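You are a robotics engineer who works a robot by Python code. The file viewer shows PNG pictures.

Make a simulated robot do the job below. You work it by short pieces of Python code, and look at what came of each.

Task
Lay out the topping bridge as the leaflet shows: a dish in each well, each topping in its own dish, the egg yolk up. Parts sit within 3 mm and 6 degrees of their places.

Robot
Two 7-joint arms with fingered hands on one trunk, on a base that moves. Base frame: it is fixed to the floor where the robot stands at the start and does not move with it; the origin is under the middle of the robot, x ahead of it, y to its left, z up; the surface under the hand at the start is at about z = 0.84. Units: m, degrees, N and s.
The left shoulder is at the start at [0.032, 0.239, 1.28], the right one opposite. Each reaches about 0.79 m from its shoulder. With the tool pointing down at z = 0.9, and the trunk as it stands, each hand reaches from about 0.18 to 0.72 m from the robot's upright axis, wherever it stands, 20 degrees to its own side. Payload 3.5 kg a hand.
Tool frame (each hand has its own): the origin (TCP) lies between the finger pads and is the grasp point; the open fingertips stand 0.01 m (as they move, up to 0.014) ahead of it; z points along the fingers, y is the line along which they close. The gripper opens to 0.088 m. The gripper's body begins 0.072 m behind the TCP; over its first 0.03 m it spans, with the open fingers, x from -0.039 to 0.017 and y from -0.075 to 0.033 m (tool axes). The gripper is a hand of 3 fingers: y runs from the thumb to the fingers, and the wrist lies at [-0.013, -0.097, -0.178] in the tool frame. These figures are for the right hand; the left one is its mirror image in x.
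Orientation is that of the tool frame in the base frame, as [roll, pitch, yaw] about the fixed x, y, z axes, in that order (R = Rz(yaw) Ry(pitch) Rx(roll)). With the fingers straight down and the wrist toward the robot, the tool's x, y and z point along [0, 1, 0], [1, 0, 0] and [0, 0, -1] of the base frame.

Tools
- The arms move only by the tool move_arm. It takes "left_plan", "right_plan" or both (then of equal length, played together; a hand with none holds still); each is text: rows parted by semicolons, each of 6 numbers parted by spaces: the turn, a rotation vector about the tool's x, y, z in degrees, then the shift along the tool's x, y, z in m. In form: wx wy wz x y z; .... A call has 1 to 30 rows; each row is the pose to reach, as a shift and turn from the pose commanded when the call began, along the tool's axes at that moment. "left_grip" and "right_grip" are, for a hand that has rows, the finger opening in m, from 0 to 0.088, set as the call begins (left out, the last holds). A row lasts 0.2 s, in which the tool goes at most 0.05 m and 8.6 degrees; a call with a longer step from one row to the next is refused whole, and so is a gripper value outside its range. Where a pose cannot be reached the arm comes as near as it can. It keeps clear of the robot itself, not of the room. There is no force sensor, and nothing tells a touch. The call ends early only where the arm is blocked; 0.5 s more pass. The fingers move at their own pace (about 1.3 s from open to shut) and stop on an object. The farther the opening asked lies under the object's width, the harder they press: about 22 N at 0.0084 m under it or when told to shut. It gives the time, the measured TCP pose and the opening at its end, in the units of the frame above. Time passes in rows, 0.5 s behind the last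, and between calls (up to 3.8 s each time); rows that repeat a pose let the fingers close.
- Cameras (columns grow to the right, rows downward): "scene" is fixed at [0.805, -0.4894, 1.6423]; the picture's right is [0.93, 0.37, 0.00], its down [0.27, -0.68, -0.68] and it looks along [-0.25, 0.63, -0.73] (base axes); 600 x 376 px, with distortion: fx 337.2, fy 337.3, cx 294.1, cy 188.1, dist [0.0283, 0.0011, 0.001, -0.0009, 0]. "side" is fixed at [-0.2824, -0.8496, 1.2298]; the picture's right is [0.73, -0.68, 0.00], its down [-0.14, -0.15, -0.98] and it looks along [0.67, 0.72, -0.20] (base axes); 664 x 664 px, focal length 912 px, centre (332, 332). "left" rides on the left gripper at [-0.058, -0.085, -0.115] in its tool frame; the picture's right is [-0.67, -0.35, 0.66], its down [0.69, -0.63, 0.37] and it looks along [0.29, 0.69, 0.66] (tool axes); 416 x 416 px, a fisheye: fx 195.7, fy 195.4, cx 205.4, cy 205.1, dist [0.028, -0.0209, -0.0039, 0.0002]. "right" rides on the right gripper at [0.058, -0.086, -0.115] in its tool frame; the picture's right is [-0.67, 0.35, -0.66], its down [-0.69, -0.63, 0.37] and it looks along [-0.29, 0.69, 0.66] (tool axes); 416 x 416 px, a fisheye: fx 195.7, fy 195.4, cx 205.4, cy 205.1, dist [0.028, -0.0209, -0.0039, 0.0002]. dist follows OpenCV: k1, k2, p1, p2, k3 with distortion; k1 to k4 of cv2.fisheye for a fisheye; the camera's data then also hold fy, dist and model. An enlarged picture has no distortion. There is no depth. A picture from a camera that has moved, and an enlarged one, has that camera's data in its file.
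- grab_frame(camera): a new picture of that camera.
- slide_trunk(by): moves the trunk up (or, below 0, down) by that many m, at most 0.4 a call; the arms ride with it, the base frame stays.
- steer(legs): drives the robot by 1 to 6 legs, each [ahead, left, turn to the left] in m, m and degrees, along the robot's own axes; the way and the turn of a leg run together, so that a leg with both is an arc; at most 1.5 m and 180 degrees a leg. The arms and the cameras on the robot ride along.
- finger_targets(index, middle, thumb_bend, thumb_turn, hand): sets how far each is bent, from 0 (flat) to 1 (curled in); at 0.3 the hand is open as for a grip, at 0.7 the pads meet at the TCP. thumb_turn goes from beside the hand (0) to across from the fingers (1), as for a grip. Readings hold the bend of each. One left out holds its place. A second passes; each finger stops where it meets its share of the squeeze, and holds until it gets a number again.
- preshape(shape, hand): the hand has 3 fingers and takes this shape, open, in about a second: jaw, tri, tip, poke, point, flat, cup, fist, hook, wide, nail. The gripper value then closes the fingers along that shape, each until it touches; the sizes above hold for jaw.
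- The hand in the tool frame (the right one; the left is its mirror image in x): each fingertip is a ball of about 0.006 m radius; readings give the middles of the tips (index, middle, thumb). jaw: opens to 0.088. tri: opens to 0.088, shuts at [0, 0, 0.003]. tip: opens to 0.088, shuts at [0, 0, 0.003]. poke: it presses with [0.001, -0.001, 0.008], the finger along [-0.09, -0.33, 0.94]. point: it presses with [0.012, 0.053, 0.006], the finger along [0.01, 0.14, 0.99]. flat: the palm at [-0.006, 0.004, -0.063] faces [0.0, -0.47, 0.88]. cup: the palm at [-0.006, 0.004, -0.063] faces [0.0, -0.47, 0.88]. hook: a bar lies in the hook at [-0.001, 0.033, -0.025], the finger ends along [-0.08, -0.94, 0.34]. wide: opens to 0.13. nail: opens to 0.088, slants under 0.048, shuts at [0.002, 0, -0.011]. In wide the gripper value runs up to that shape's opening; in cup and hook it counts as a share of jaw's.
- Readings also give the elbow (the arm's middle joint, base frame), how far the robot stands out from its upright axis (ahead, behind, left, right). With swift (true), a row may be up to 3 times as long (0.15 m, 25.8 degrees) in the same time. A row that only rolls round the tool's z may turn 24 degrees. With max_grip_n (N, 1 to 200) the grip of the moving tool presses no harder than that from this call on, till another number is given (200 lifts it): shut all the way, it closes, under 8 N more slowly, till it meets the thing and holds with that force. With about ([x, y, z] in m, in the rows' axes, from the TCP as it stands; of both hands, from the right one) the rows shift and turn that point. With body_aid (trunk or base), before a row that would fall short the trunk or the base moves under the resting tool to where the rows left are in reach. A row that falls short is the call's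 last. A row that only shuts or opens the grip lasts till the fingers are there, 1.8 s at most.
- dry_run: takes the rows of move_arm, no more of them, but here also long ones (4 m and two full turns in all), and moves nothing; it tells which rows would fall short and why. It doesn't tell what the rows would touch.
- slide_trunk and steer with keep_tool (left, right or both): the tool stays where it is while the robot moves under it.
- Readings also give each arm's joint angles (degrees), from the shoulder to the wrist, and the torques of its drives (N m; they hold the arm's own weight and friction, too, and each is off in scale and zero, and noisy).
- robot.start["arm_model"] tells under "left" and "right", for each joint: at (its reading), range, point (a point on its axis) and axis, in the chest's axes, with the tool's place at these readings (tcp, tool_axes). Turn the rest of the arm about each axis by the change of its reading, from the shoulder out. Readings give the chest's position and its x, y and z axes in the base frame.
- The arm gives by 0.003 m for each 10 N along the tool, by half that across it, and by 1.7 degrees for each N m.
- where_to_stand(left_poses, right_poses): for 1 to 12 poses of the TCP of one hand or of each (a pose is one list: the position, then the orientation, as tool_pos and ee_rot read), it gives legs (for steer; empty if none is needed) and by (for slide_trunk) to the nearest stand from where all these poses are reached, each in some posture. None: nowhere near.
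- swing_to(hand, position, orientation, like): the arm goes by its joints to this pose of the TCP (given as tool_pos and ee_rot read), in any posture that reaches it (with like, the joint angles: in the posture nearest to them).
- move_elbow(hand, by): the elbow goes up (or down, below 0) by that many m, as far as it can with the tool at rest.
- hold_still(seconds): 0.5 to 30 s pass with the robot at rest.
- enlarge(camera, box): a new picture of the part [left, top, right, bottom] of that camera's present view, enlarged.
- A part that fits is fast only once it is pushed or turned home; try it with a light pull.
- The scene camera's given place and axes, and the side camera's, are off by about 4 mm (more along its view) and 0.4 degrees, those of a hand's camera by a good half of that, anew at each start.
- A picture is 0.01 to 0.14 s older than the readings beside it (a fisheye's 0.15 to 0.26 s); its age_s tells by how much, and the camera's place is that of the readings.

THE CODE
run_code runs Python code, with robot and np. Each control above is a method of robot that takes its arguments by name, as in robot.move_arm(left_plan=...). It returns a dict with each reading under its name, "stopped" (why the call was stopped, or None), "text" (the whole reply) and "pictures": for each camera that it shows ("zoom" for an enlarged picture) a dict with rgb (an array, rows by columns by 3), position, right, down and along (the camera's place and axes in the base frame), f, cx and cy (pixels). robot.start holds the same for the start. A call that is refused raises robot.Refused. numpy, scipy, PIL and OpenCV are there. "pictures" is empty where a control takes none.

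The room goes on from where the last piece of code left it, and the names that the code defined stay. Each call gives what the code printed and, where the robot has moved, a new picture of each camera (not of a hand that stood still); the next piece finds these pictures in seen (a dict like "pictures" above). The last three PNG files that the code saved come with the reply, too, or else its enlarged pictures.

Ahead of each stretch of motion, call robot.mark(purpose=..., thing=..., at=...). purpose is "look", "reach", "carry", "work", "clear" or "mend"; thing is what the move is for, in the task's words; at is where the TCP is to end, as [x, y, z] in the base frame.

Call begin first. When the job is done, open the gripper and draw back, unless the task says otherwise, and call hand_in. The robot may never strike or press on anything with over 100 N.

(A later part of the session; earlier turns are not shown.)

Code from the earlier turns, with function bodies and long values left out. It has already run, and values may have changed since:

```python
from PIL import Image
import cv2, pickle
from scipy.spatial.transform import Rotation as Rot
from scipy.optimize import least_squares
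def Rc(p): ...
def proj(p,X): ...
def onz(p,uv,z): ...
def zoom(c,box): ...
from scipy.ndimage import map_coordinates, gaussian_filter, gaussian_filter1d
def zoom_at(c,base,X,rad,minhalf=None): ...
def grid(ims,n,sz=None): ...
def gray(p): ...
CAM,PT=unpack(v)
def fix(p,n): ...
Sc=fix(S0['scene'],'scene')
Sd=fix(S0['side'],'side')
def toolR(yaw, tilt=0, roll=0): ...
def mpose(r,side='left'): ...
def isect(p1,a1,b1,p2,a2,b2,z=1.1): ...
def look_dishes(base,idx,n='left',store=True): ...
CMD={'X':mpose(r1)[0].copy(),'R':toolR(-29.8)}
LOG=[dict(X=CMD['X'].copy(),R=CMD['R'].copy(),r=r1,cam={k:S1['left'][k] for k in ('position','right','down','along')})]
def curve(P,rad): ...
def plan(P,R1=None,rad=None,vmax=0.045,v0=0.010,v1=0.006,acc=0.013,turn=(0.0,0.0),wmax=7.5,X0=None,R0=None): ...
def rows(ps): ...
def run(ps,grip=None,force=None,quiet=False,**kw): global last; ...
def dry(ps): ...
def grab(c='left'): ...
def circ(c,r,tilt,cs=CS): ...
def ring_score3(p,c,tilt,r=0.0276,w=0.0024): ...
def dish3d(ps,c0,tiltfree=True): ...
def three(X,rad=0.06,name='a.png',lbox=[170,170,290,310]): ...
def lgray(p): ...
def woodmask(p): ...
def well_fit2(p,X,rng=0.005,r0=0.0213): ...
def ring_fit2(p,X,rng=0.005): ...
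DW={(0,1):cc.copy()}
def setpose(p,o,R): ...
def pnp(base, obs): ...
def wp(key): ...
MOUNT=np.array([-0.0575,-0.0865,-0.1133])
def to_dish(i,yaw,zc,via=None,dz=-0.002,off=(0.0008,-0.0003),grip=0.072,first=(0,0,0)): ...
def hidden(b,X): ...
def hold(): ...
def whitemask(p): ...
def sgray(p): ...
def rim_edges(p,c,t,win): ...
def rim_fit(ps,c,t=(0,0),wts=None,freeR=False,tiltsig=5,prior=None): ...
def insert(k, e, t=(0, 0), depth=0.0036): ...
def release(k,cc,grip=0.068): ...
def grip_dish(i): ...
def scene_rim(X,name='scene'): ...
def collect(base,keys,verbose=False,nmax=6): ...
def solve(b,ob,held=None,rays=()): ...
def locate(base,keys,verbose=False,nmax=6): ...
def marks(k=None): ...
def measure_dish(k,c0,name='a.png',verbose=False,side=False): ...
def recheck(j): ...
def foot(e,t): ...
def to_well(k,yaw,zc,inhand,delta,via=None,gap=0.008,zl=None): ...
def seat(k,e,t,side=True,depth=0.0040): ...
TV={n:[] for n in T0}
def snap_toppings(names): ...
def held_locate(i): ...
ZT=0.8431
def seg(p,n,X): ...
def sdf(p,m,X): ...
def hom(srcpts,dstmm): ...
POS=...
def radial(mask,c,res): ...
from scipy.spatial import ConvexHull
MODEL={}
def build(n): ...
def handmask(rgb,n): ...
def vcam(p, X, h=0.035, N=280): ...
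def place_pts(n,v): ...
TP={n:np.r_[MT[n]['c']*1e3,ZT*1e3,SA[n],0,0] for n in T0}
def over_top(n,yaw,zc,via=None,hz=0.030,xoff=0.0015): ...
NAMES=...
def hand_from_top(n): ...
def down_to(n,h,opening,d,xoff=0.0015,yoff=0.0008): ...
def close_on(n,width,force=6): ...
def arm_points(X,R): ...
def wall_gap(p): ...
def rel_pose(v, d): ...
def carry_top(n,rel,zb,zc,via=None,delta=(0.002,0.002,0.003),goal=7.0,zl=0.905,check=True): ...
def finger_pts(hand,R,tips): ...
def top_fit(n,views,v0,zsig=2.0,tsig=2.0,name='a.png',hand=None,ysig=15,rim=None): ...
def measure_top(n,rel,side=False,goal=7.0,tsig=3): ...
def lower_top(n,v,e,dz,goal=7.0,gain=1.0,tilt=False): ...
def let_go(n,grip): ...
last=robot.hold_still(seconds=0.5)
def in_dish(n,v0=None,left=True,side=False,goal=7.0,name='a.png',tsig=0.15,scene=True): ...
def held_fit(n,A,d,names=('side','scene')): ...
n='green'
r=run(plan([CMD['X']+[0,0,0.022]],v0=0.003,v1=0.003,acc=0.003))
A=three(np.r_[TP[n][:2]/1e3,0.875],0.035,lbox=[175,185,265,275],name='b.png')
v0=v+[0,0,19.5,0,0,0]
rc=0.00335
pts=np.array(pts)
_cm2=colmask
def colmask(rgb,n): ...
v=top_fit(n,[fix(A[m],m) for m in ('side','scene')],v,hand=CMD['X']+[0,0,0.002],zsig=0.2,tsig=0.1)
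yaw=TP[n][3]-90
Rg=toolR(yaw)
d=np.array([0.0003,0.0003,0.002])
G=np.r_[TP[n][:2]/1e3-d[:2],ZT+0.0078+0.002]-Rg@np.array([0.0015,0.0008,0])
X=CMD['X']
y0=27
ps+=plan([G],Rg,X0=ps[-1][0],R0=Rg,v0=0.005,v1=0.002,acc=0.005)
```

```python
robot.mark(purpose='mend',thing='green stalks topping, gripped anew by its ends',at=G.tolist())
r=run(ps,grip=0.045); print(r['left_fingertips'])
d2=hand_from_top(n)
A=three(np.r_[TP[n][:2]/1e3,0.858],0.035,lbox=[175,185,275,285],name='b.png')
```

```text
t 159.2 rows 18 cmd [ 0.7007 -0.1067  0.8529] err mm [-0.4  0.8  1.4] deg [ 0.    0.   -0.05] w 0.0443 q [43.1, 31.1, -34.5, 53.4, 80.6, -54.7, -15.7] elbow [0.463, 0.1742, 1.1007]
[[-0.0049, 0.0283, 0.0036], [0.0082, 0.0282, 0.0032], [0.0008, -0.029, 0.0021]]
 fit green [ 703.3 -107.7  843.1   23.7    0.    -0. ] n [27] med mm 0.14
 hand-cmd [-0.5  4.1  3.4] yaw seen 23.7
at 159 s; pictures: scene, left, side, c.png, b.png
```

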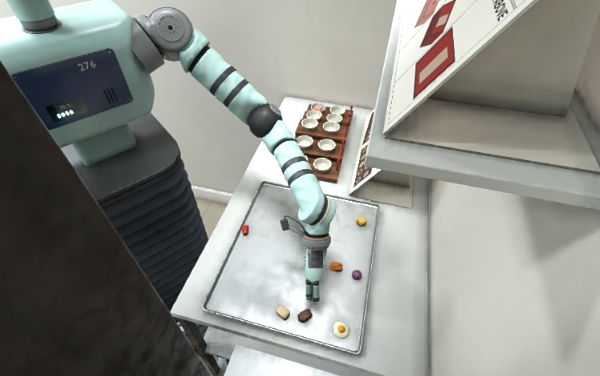

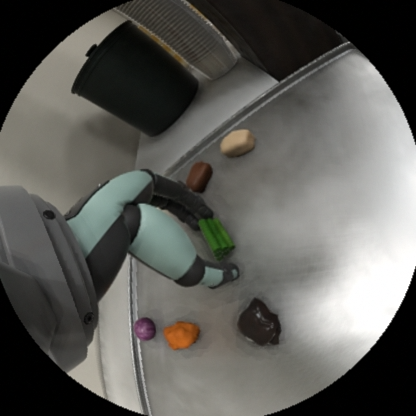

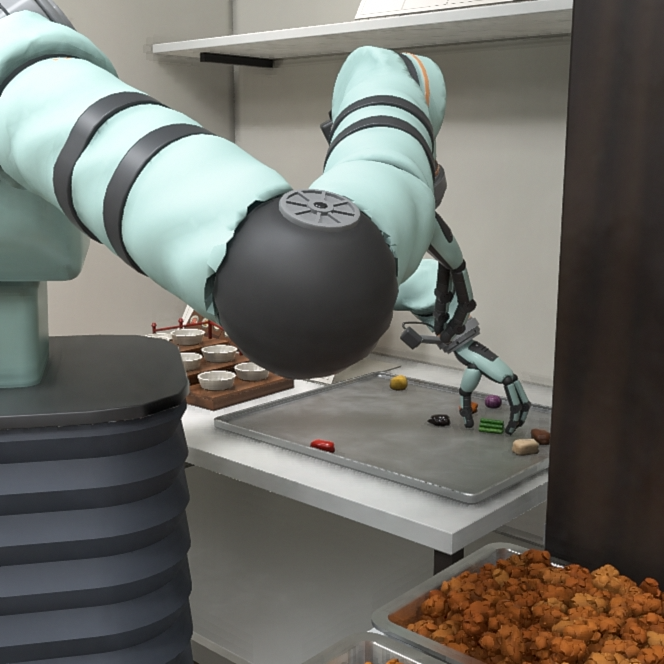

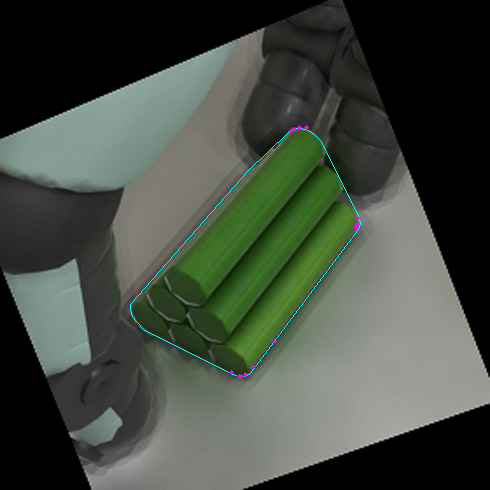

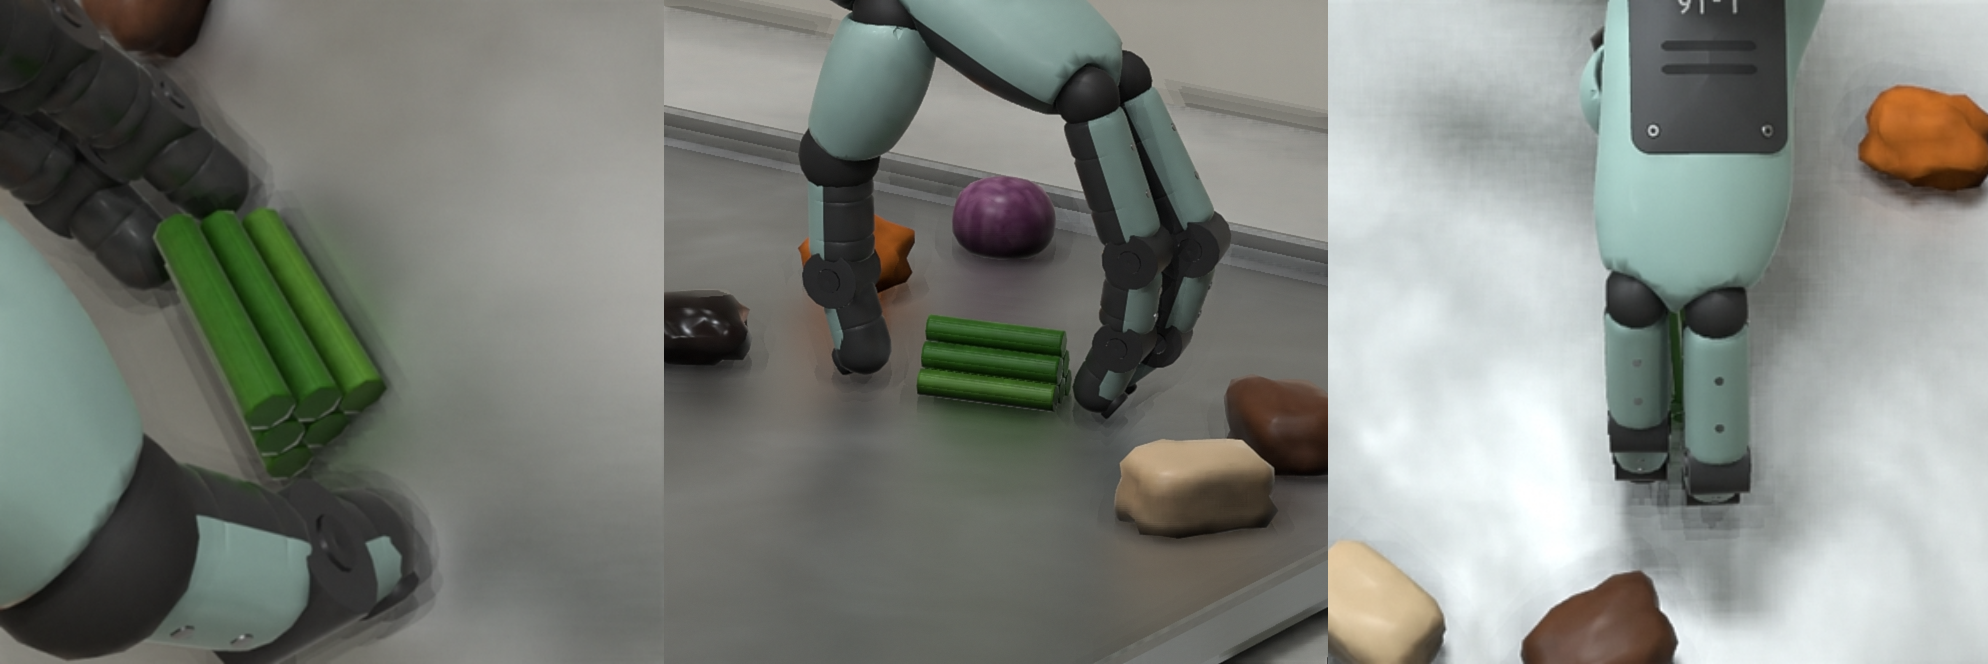

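```python
A=close_on(n,0.024)
v=held_fit(n,A,np.array([0,0.002,0.002]),names=('side',))
P=grab(); vL=top_fit(n,[fix(A['left'],'left')],TP[n],zsig=0.2,tsig=0.5,name='c.png')
```

```text
t 159.9 rows 1 cmd [ 0.7007 -0.1067  0.8529] err mm [-0.7  0.3  1.7] deg [ 0.09  0.04 -0.05] w 0.0313 q [43.2, 31.1, -34.5, 53.4, 80.6, -54.8, -15.6] elbow [0.463, 0.1742, 1.1007]
 tips [[-0.004, 0.0207, 0.0035], [0.0096, 0.019, 0.0033], [-0.0003, -0.0223, 0.0033]] [0.57, 0.58, 0.54, 1.0]
 fit green [ 700.1 -104.3  843.    20.8   -0.3   -0.1] n [32] med mm 0.17
 moved [-2.5  2.3 -0.1 -1.6 -0.3 -0.1]
 fit green [ 702.4 -106.4  843.1   24.8   -0.    -0. ] n [26] med mm 0.12
at 160 s; pictures: scene, left, side, b.png, a.png, c.png
```

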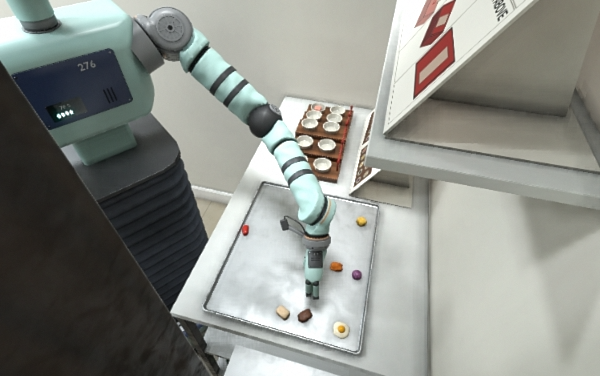

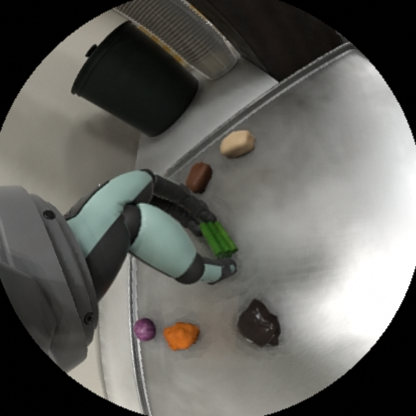

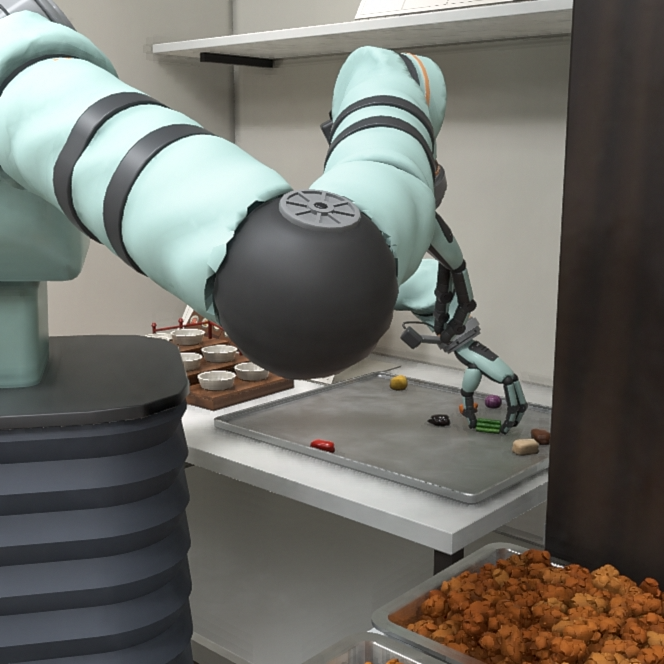

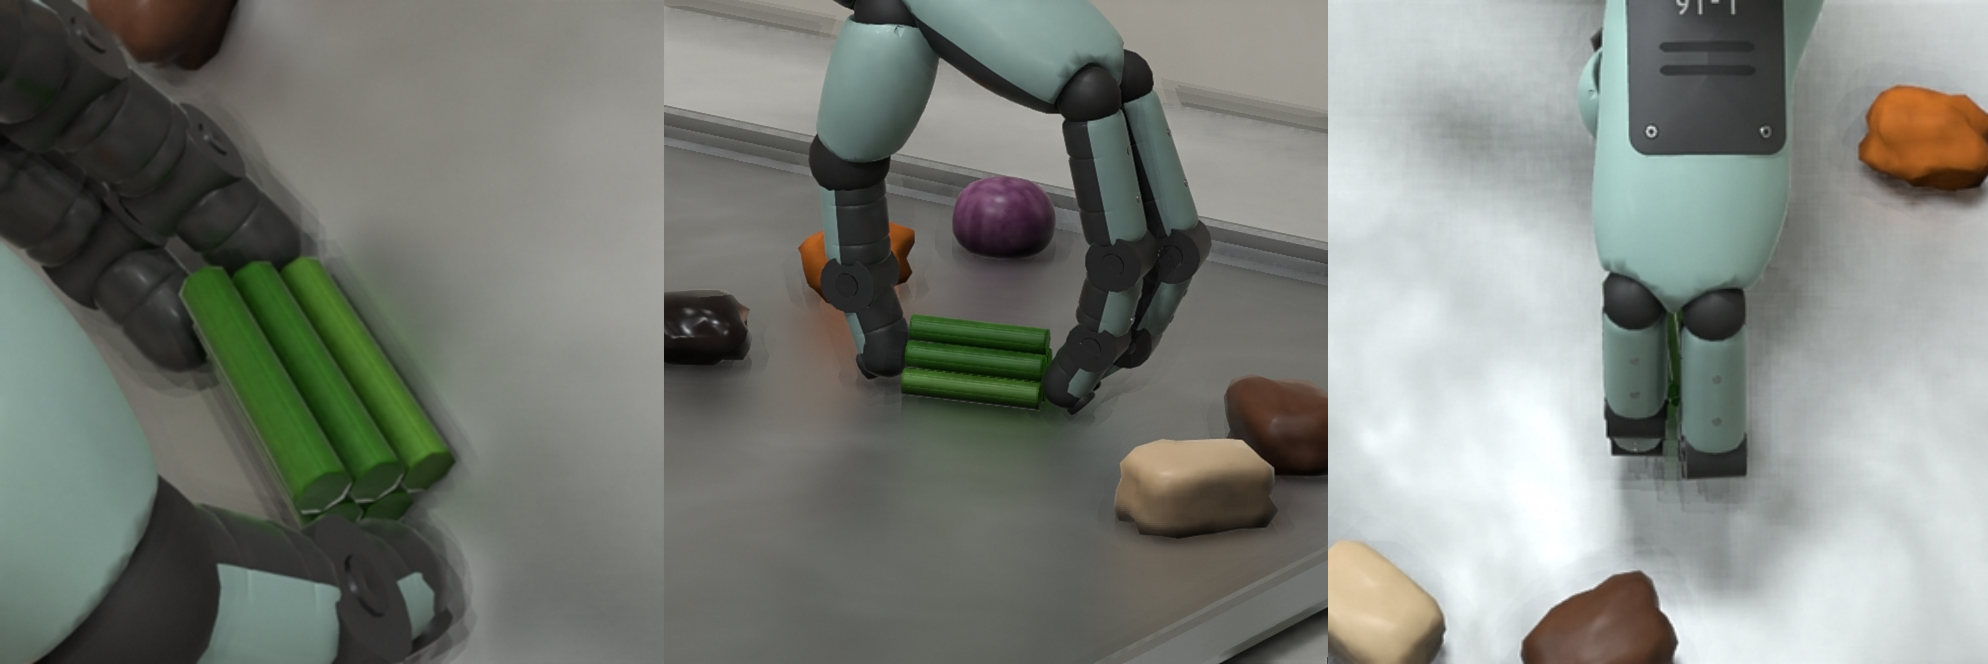

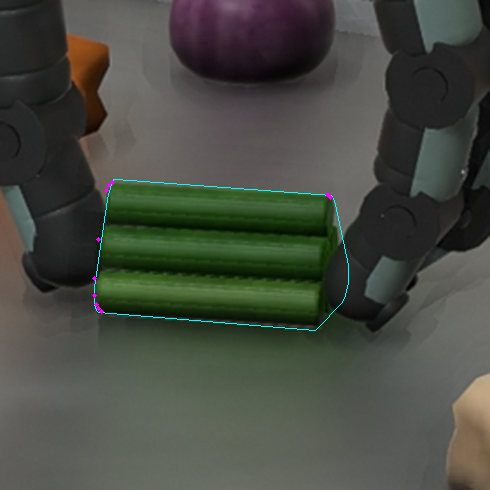

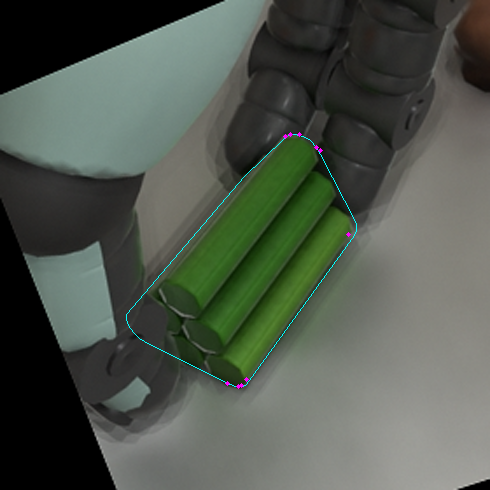

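```python
def carry_top(n,rel,zb,zc,via=None,delta=(0.002,0.002,0.003),goal=7.0,zl=0.905,split=None,wmax=7.5):
    k=POS[n]; ih,dy=rel; Rw=toolR(goal-dy); H=DW[k]+[0,0,zb]-Rw@ih-np.array(delta); X=CMD['X']
    q,e,p=arm_points(H,Rw); print('ik',q.round(),round(e,4),'wall gaps',wall_gap(p)); assert min(wall_gap(p))>0.06
    P=[np.r_[X[:2],zl]]+([] if via is None else [np.array(v) for v in via])+[np.r_[H[:2],zc],H]
    rad=[(zl-X[2]-0.012,0.07)]+[0.08]*(0 if via is None else len(via))+[(0.04,max(0.008,zc-H[2]-0.012))]
    ps=plan(P,Rw,rad=rad,turn=(0.02,0.025),v0=0.004,v1=0.001,acc=0.011,wmax=wmax); print('rows',len(ps))
    robot.mark(purpose='carry',thing=NAMES[n]+' to its dish',at=H.tolist())
    if split is None and len(ps)>30: split=len(ps)-30
    if split:
        t=dry(ps[::2]+ps[-1:]); print(t); assert t.startswith('every')
        w0=last['left_width']; r=run(ps[:split]); print(r['left_fingertips']); assert r['left_width']>GRIPMIN, 'slipped'; ps=ps[split:]
    t=dry(ps); print(t); assert t.startswith('every')
    return run(ps)
REL=rel_pose(np.array([701.2,-104.6,843.1,22.5,0,0]),np.array([0,0.001,0.0025])); print(REL); GRIPMIN=0.0265
r=carry_top(n,REL,0.003,0.948,via=[(0.60,0.18,0.935),(0.555,0.44,0.948)],goal=187,split=4,wmax=8.2,delta=(0.003,0.003,0.003)); print(r['left_fingertips'])
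v,e=measure_top(n,REL,goal=187)
```

```text
(array([ 0.0009, -0.0008,  0.0123]), np.float64(90.15052531996723))
ik [ -18.   54.   28.   69.   51. -100.  123.] 0.0 wall gaps [0.23, 0.202, 0.196, 0.163]
rows 27
every row is in reach
t 161.3 rows 4 cmd [ 0.68   -0.0478  0.9111] err mm [-0.8  2.3 -2.2] deg [ 0.17  0.11 -0.32] w 0.028 q [33.5, 45.5, -32.8, 82.1, 72.6, -61.7, 14.3] elbow [0.4563, 0.2649, 1.1068]
[[-0.0055, 0.0193, 0.0027], [0.0096, 0.019, 0.0033], [0.0005, -0.0224, 0.0015]]
every row is in reach
t 166.8 rows 23 cmd [0.5585 0.6077 0.8911] err mm [-0.5  0.2  3.9] deg [-0.02  0.2  -0.05] w 0.0279 q [-21.4, 58.7, 23.8, 69.6, 57.0, -98.3, 126.4] elbow [0.2818, 0.4505, 1.1376]
[[-0.0044, 0.0187, 0.0041], [0.0083, 0.0185, 0.0029], [0.0005, -0.0224, 0.0015]]
 pnp n 3 [ 3.8  3.4 -1.5] [-0.05  0.05  0.13] maxres 1.4 hand-cmd [4.  3.9 3.3] sd [0.45 0.45 0.42]
 fit green [561.2 611.7 881.9 189.4  -4.9  -0.6] n [26, 24] med mm 0.2
OFFSET from dish rim centre [0.5 1.9 3.1] yaw err 2.4 tilt [-4.9 -0.6] predicted [1.  0.9 3.3] tip over rim 11.6
at 167 s; pictures: scene, left, side, b.png, a.png
```

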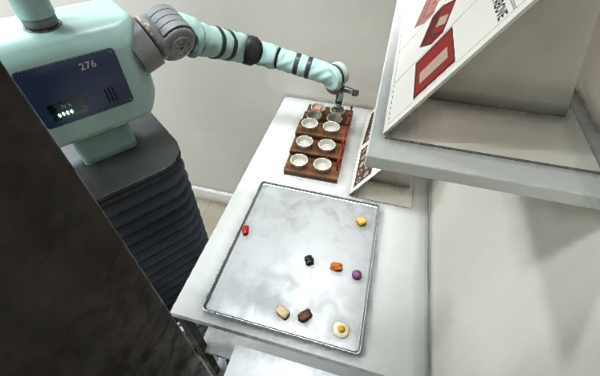

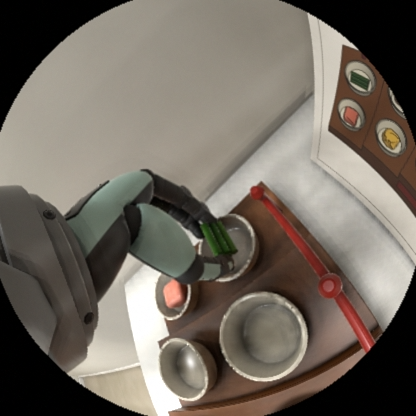

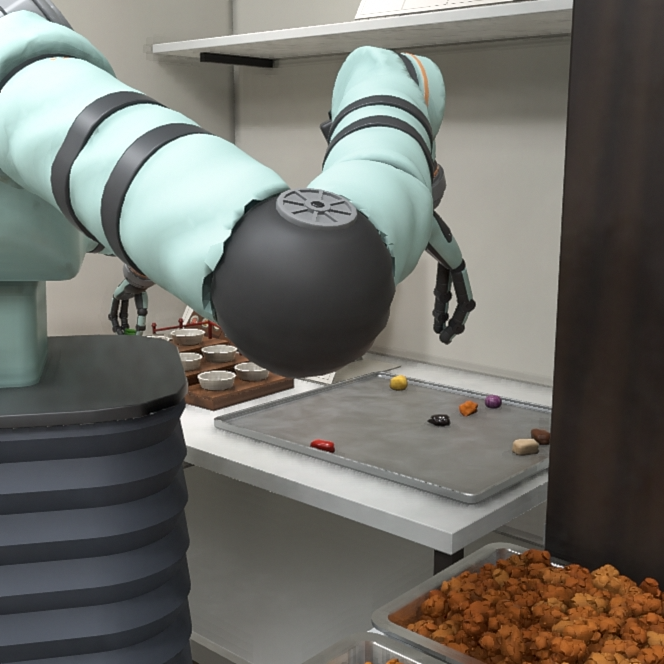

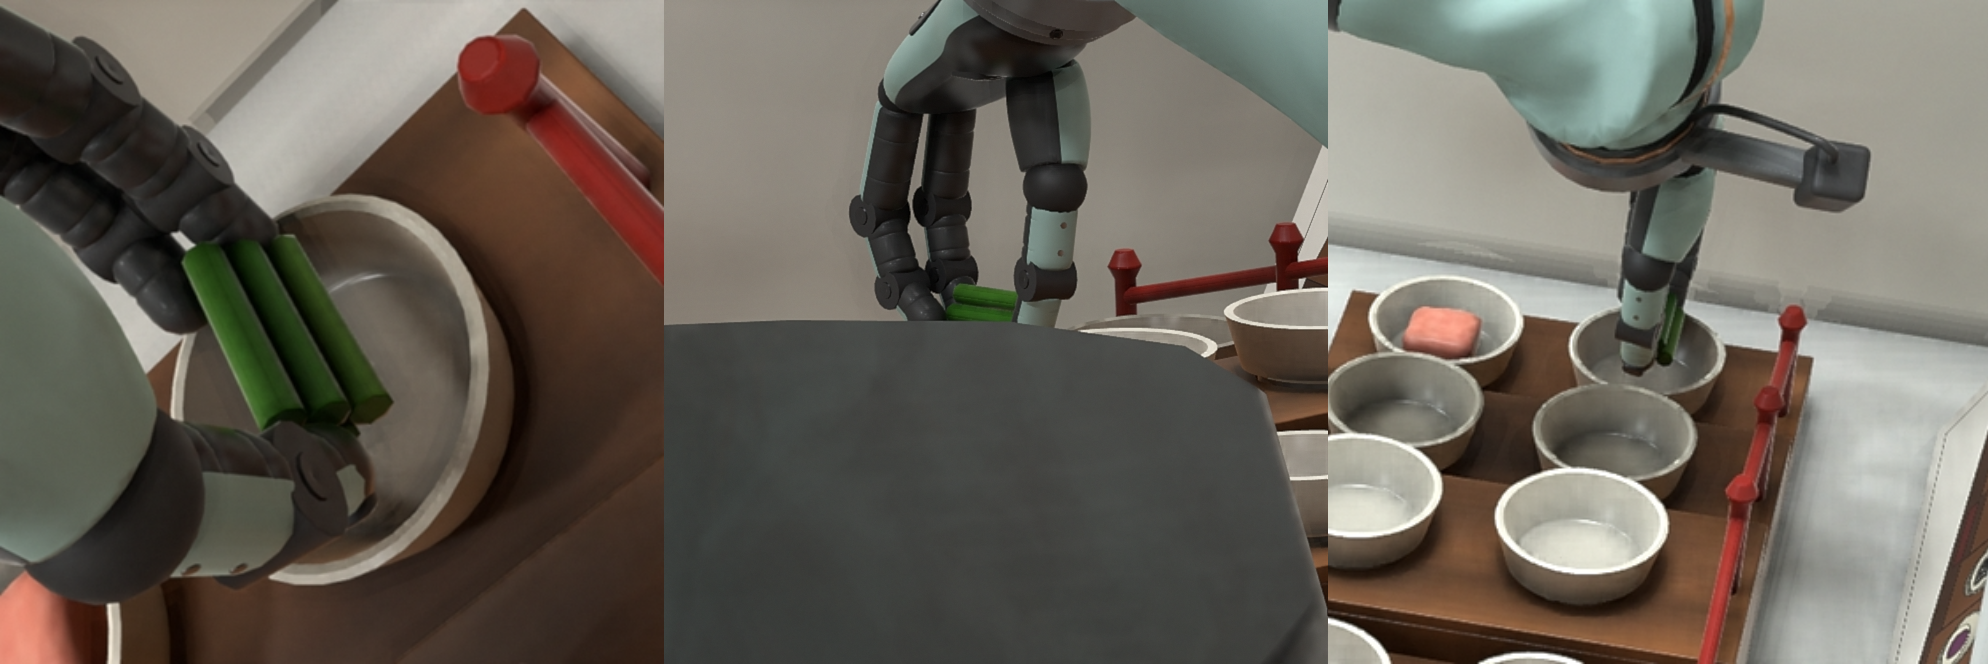

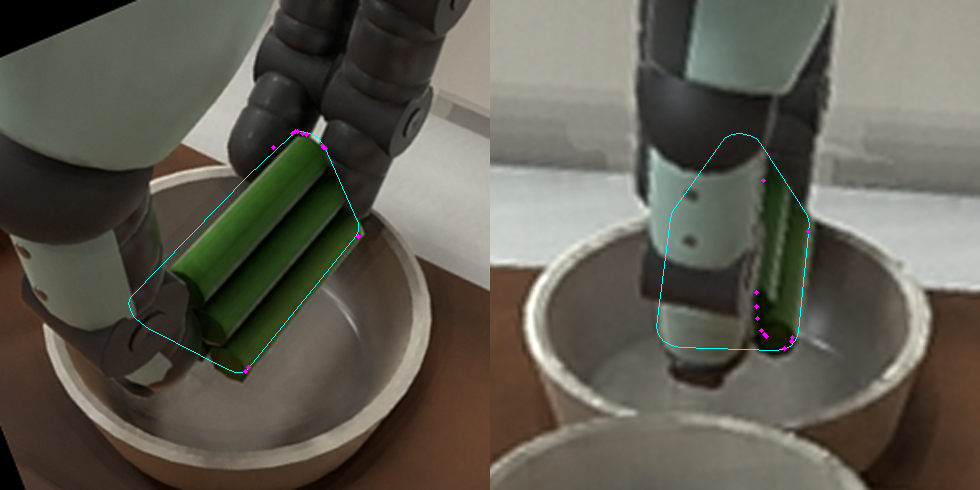

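```python
o,R=LOG[-1]['pnp']; zg=setpose(zoom('left',[180,195,260,275]),o,R); X=v[:3]/1e3+[0,0,0.009]
def draw_green(q,v,k=3):
    im=cv2.resize(q['rgb'],None,fx=k,fy=k,interpolation=cv2.INTER_CUBIC); im=np.clip(im*1.5,0,255).astype(np.uint8); Rm=Rot.from_euler('zxy',v[3:6],degrees=True).as_matrix()
    for (a,b) in [(-2,0),(-1,1),(0,2),(0,0),(1,1),(2,0)]:
        for e_ in (-0.016,0.016):
            P=np.array([[a*rc+rc*np.cos(t_),e_,rc+b*rc*1.65+rc*np.sin(t_)] for t_ in np.linspace(0,2*np.pi,20)])@Rm.T+v[:3]/1e3
            cv2.polylines(im,[((proj(q,P)+.5)*k-.5).round().astype(np.int32)],True,(255,255,0),1)
    return im
vp=np.r_[DW[POS[n]]*1e3+[1.0,0.9,3.3],187,0,0]
qs=[vcam(zg,X,0.027,200),vcam(fix(zoom_at('scene',Sc,X,0.04),'scene'),X,0.027,200),vcam(fix(zoom_at('side',Sd,X,0.04),'side'),X,0.027,200)]
Image.fromarray(grid([draw_green(q,vv) for vv in (v,vp) for q in qs],3)).resize((1500,1000)).save('a.png')
```

```text
at 167 s; pictures: a.png
```

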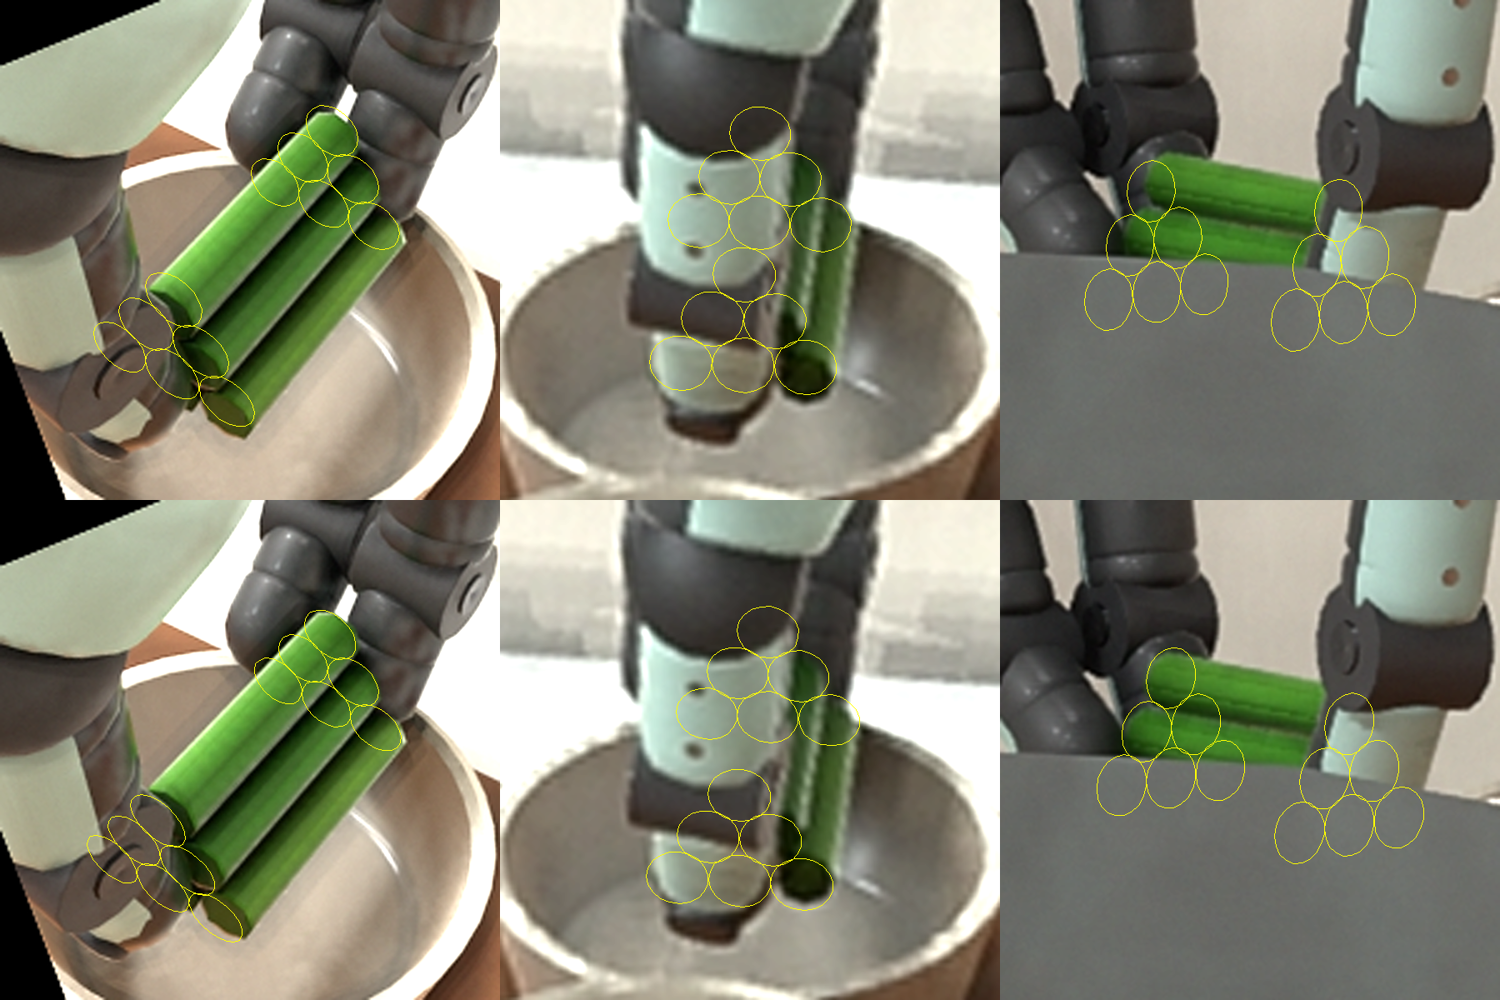

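```python
def let_go(n,grip):
    global last
    robot.mark(purpose='clear',thing=NAMES[n]+' in its dish',at=(CMD['X']+[0,0,0.04]).tolist())
    r=run(hold()*2,grip=grip); print(' tips',r['left_fingertips'])
r=lower_top(n,v,np.array([0.9,1.6,0]),0.0045,goal=187)
let_go(n,0.038)
vl=in_dish(n,goal=187)
```

```text
t 167.5 rows 2 cmd [0.5577 0.6061 0.8866] err mm [-1.5  1.3  3. ] deg [-0.03  0.4   0.04] w 0.0279 q [-22.3, 58.4, 23.3, 70.4, 56.1, -96.2, 124.5] elbow [0.2791, 0.4541, 1.1358]
 dtorque [-0.2 -0.1  0.3  0.1  0.  -0.   0. ]
t 169.5 rows 2 cmd [0.5577 0.6061 0.8866] err mm [-0.9 -0.3  2.2] deg [0.07 0.41 0.04] w 0.0368 q [-22.1, 58.4, 23.2, 70.3, 56.0, -96.2, 124.5] elbow [0.2768, 0.4528, 1.1376]
 tips [[-0.0049, 0.0245, 0.0047], [0.009, 0.023, 0.003], [0.0009, -0.0271, 0.0023]]
 pnp n 2 [ 3.8  0.9 -0.1] [0.01 0.   0.03] maxres 0.4 hand-cmd [3.9 1.9 3.2] sd [0.41 0.41 0.37]
 fit green [559.8 610.4 863.5 181.4  -0.    0. ] n [24, 15] med mm 0.31
LANDED green [ -0.9   0.6 -15.3] vs well [-1.4 -0.1] yaw err -5.6 tilt [-0.  0.]
at 170 s; pictures: scene, left, side, a.png
```

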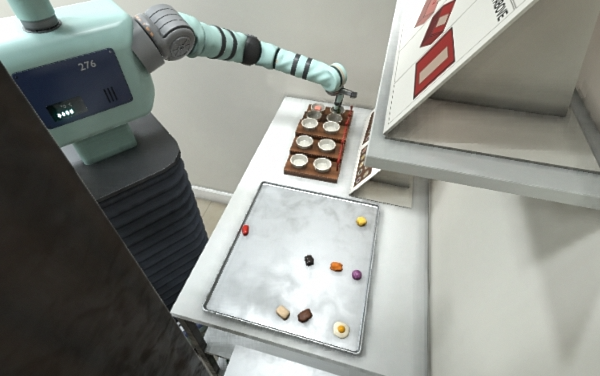

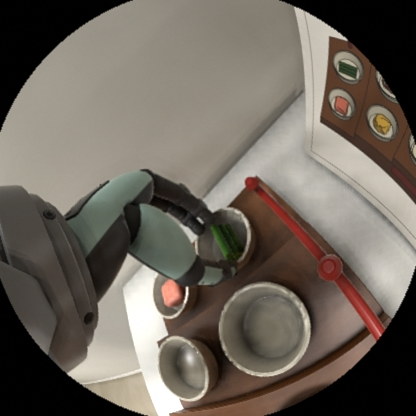

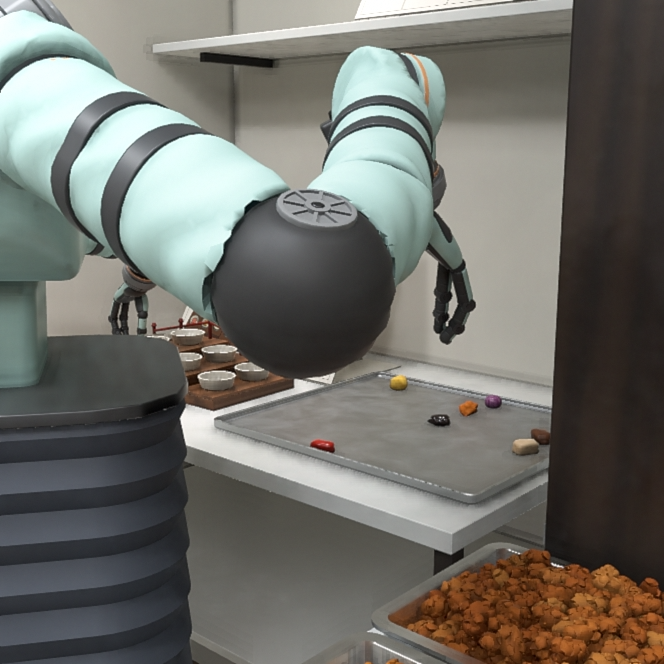

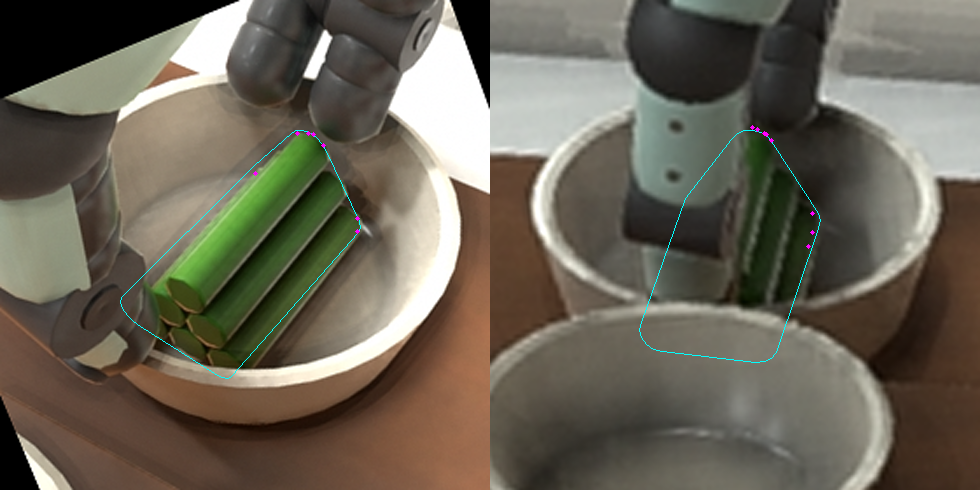

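```python
o,R=LOG[-1]['pnp']; X=DW[POS[n]]-[0,0,0.0153-0.008]; P=grab(); zg=setpose(zoom_at('left',P,X,0.04),o,R); q=vcam(zg,X)
zf=DW[POS[n]][2]-0.0153
for a,b,h in (((206,305),(326,166),0.012),((226,342),(343,204),0.0065)):
    p_=onz(q,(np.array([a,b])+.5)/1.75-.5,zf+h); print('line yaw',np.degrees(np.arctan2(*(p_[1]-p_[0])[[1,0]]))-90)
caps=np.array([(185,293),(205,330),(166,308),(184,343)]); loc=np.array([(0,2),(-1,1),(1,1),(0,0)])
def res(u):
    Rm=Rot.from_euler('z',u[2],degrees=True).as_matrix(); P_=np.c_[loc[:,0]*rc,np.full(4,0.016),rc+loc[:,1]*rc*1.65]@Rm.T+[u[0]/1e3,u[1]/1e3,zf]
    return np.r_[(proj(q,P_)-((caps+.5)/1.75-.5)).ravel(),(u[2]-187)/2]
u=least_squares(res,[560,610,187]).x; print(u,u[:2]-DW[POS[n]][:2]*1e3,res(u).round(1))
Image.fromarray(np.hstack([draw_green(q,np.r_[u[:2],zf*1e3,yy,0,0],2.5) for yy in (u[2],)]+[draw_green(vcam(fix(zoom_at('scene',Sc,X,0.04),'scene'),X),np.r_[u[:2],zf*1e3,u[2],0,0],2.5)])).save('a.png')
```

```text
line yaw 3.64168777818567
line yaw 3.070078511970536
[560.8214 610.0991 186.0298] [0.1099 0.2937] [-1.   0.8  0.4 -0.3 -0.9  0.1  1.5 -0.7 -0.5]
at 170 s; pictures: a.png
```

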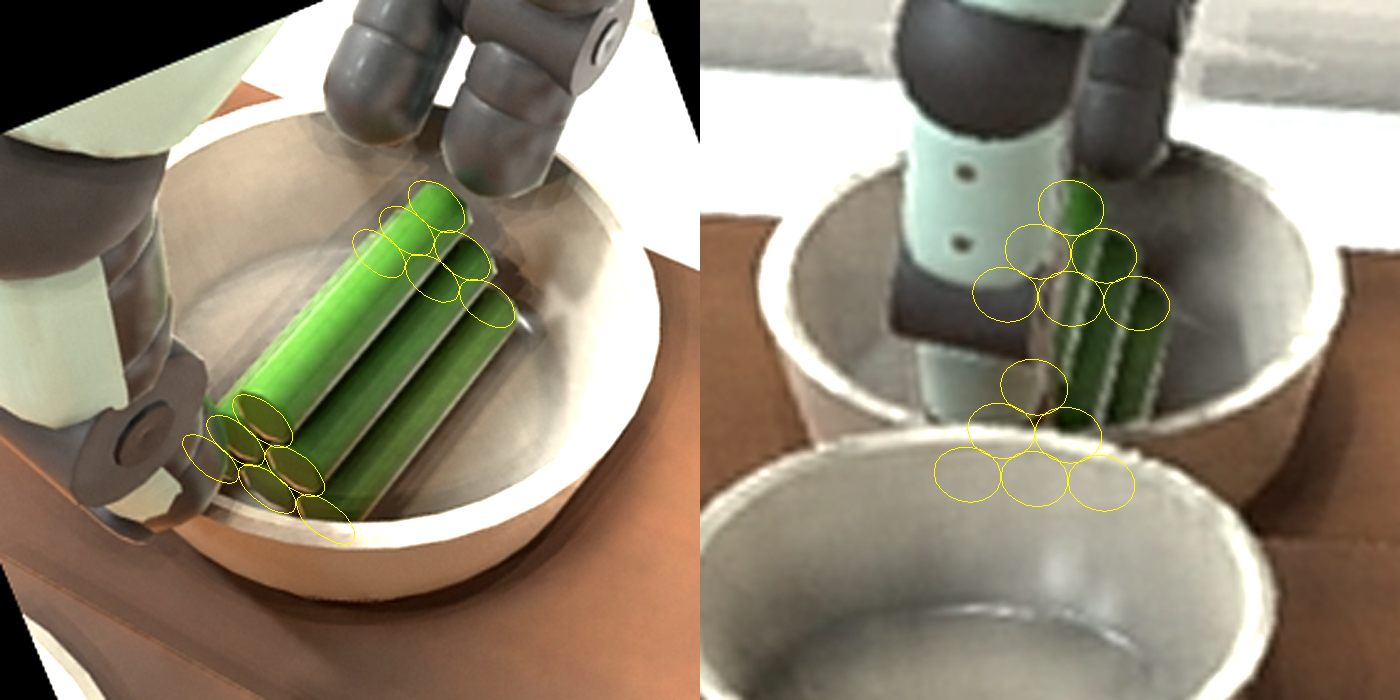

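```python
def over_top(n,yaw,zc,via=None,hz=0.030,xoff=0.0015,wmax=8.2):
    Rg=toolR(yaw); G=np.r_[TP[n][:2]/1e3,ZT+0.010+hz]-Rg@np.array([xoff,0.0008,0]); X=CMD['X']
    P=[np.r_[X[:2],zc]]+([] if via is None else [np.array(v) for v in via])+[np.r_[G[:2],max(G[2]+0.02,min(zc,0.92))],G]
    rad=[(max(zc-X[2]-0.015,0.008),0.05)]+[0.08]*(0 if via is None else len(via))+[(0.07,0.02)]
    ps=plan(P,Rg,rad=rad,turn=(0.02,0.01),v1=0.002,wmax=wmax); t=dry(ps); print(len(ps),t); assert t.startswith('every') and len(ps)<=30
    robot.mark(purpose='reach',thing=NAMES[n],at=(G-[0,0,hz]).tolist())
    return run(ps)
def hand_est(n):
    d=hand_from_top(n); pr=mpose(last)[0]-CMD['X']+[0.0011,-0.0006,0.001]; d=np.r_[(0.4*np.clip(d[:2],-0.004,0.004)+0.4*pr[:2]+0.2*np.array([0.0003,0.0])),0.002]; print(' use',(d*1e3).round(1)); return d
def down_to(n,h,opening,d,xoff=0.0015,yoff=0.0003):
    G=np.r_[TP[n][:2]/1e3-d[:2],ZT+h+0.002]-CMD['R']@np.array([xoff,yoff,0]); X=CMD['X']
    ps=plan([np.r_[G[:2],X[2]-0.012],G],rad=[0.008],v0=0.005,v1=0.002,acc=0.005)
    tq=np.array(last['left_joint torques']); r=run(ps,grip=opening); print(' dtorque',(np.array(r['left_joint torques'])-tq).round(1),r['left_fingertips']); return r
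def close_on(n,width,force=6):
    r=run(hold()*2,grip=width,force=force); print(' tips',r['left_fingertips'],r['left_bend'])
    A=three(np.r_[TP[n][:2]/1e3,0.858],0.035,lbox=[175,185,265,275],name='b.png'); return A
n='brown'
r=over_top(n,-36,0.948,via=[(0.56,0.42,0.948),(0.60,0.18,0.94)])
d=hand_est(n)
LOG[-1]['pnp']=(CMD['X']+d+CMD['R']@MOUNT,Rc(fix(grab(),'left'))); snap_toppings(['brown','egg','tan','orange'])
r=down_to(n,0.0085,0.037,d)
A=close_on(n,0.014)
v=top_fit(n,[fix(A[m],m) for m in ('left','scene')],TP[n],hand=CMD['X']+d,zsig=1,tsig=1.5); print(' moved',(v-TP[n]).round(1))
```

```text
23 every row is in reach
t 175.4 rows 23 cmd [ 0.7133 -0.1801  0.8831] err mm [-1.   0.5  0.2] deg [ 0.36 -0.01  0.1 ] w 0.0381 q [52.1, 23.1, -42.4, 51.4, 48.3, -57.2, 43.4] elbow [0.4647, 0.1116, 1.1196]
 fit brown [ 717.2 -179.2  843.1  -36.5    0.    -0. ] n [33] med mm 0.19
 hand-cmd [-2.  -0.5  1.5] yaw seen -36.5
 use [-0.7 -0.2  2. ]
views ['brown', 'tan', 'orange']
t 176.6 rows 4 cmd [ 0.7144 -0.1802  0.8536] err mm [-0.7  2.   1.7] deg [ 0.3 -0.1  0.1] w 0.0375 q [52.7, 20.0, -43.3, 42.8, 47.0, -49.9, 38.9] elbow [0.4608, 0.0972, 1.114]
 dtorque [-0.4 -1.3 -0.9  0.1  0.1 -0.1 -0. ] [[-0.0049, 0.0237, 0.0038], [0.0094, 0.0249, 0.003], [0.0005, -0.027, 0.0018]]
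t 177.6 rows 2 cmd [ 0.7144 -0.1802  0.8536] err mm [-1.   1.9  1.6] deg [0.42 0.07 0.1 ] w 0.0191 q [52.8, 19.9, -43.3, 42.6, 47.2, -50.0, 38.8] elbow [0.459, 0.0964, 1.1155]
 tips [[-0.0051, 0.0147, 0.0024], [0.0092, 0.0132, 0.0029], [-0.0004, -0.0168, 0.0035]] [0.62, 0.63, 0.61, 1.0]
 fit brown [ 714.1 -180.5  845.2  -34.8  -12.1    0. ] n [32, 36] med mm 0.5
 moved [ -0.7  -1.1   2.1   1.2 -12.1   0. ]
at 178 s; pictures: scene, left, side, c.png, b.png, a.png
```

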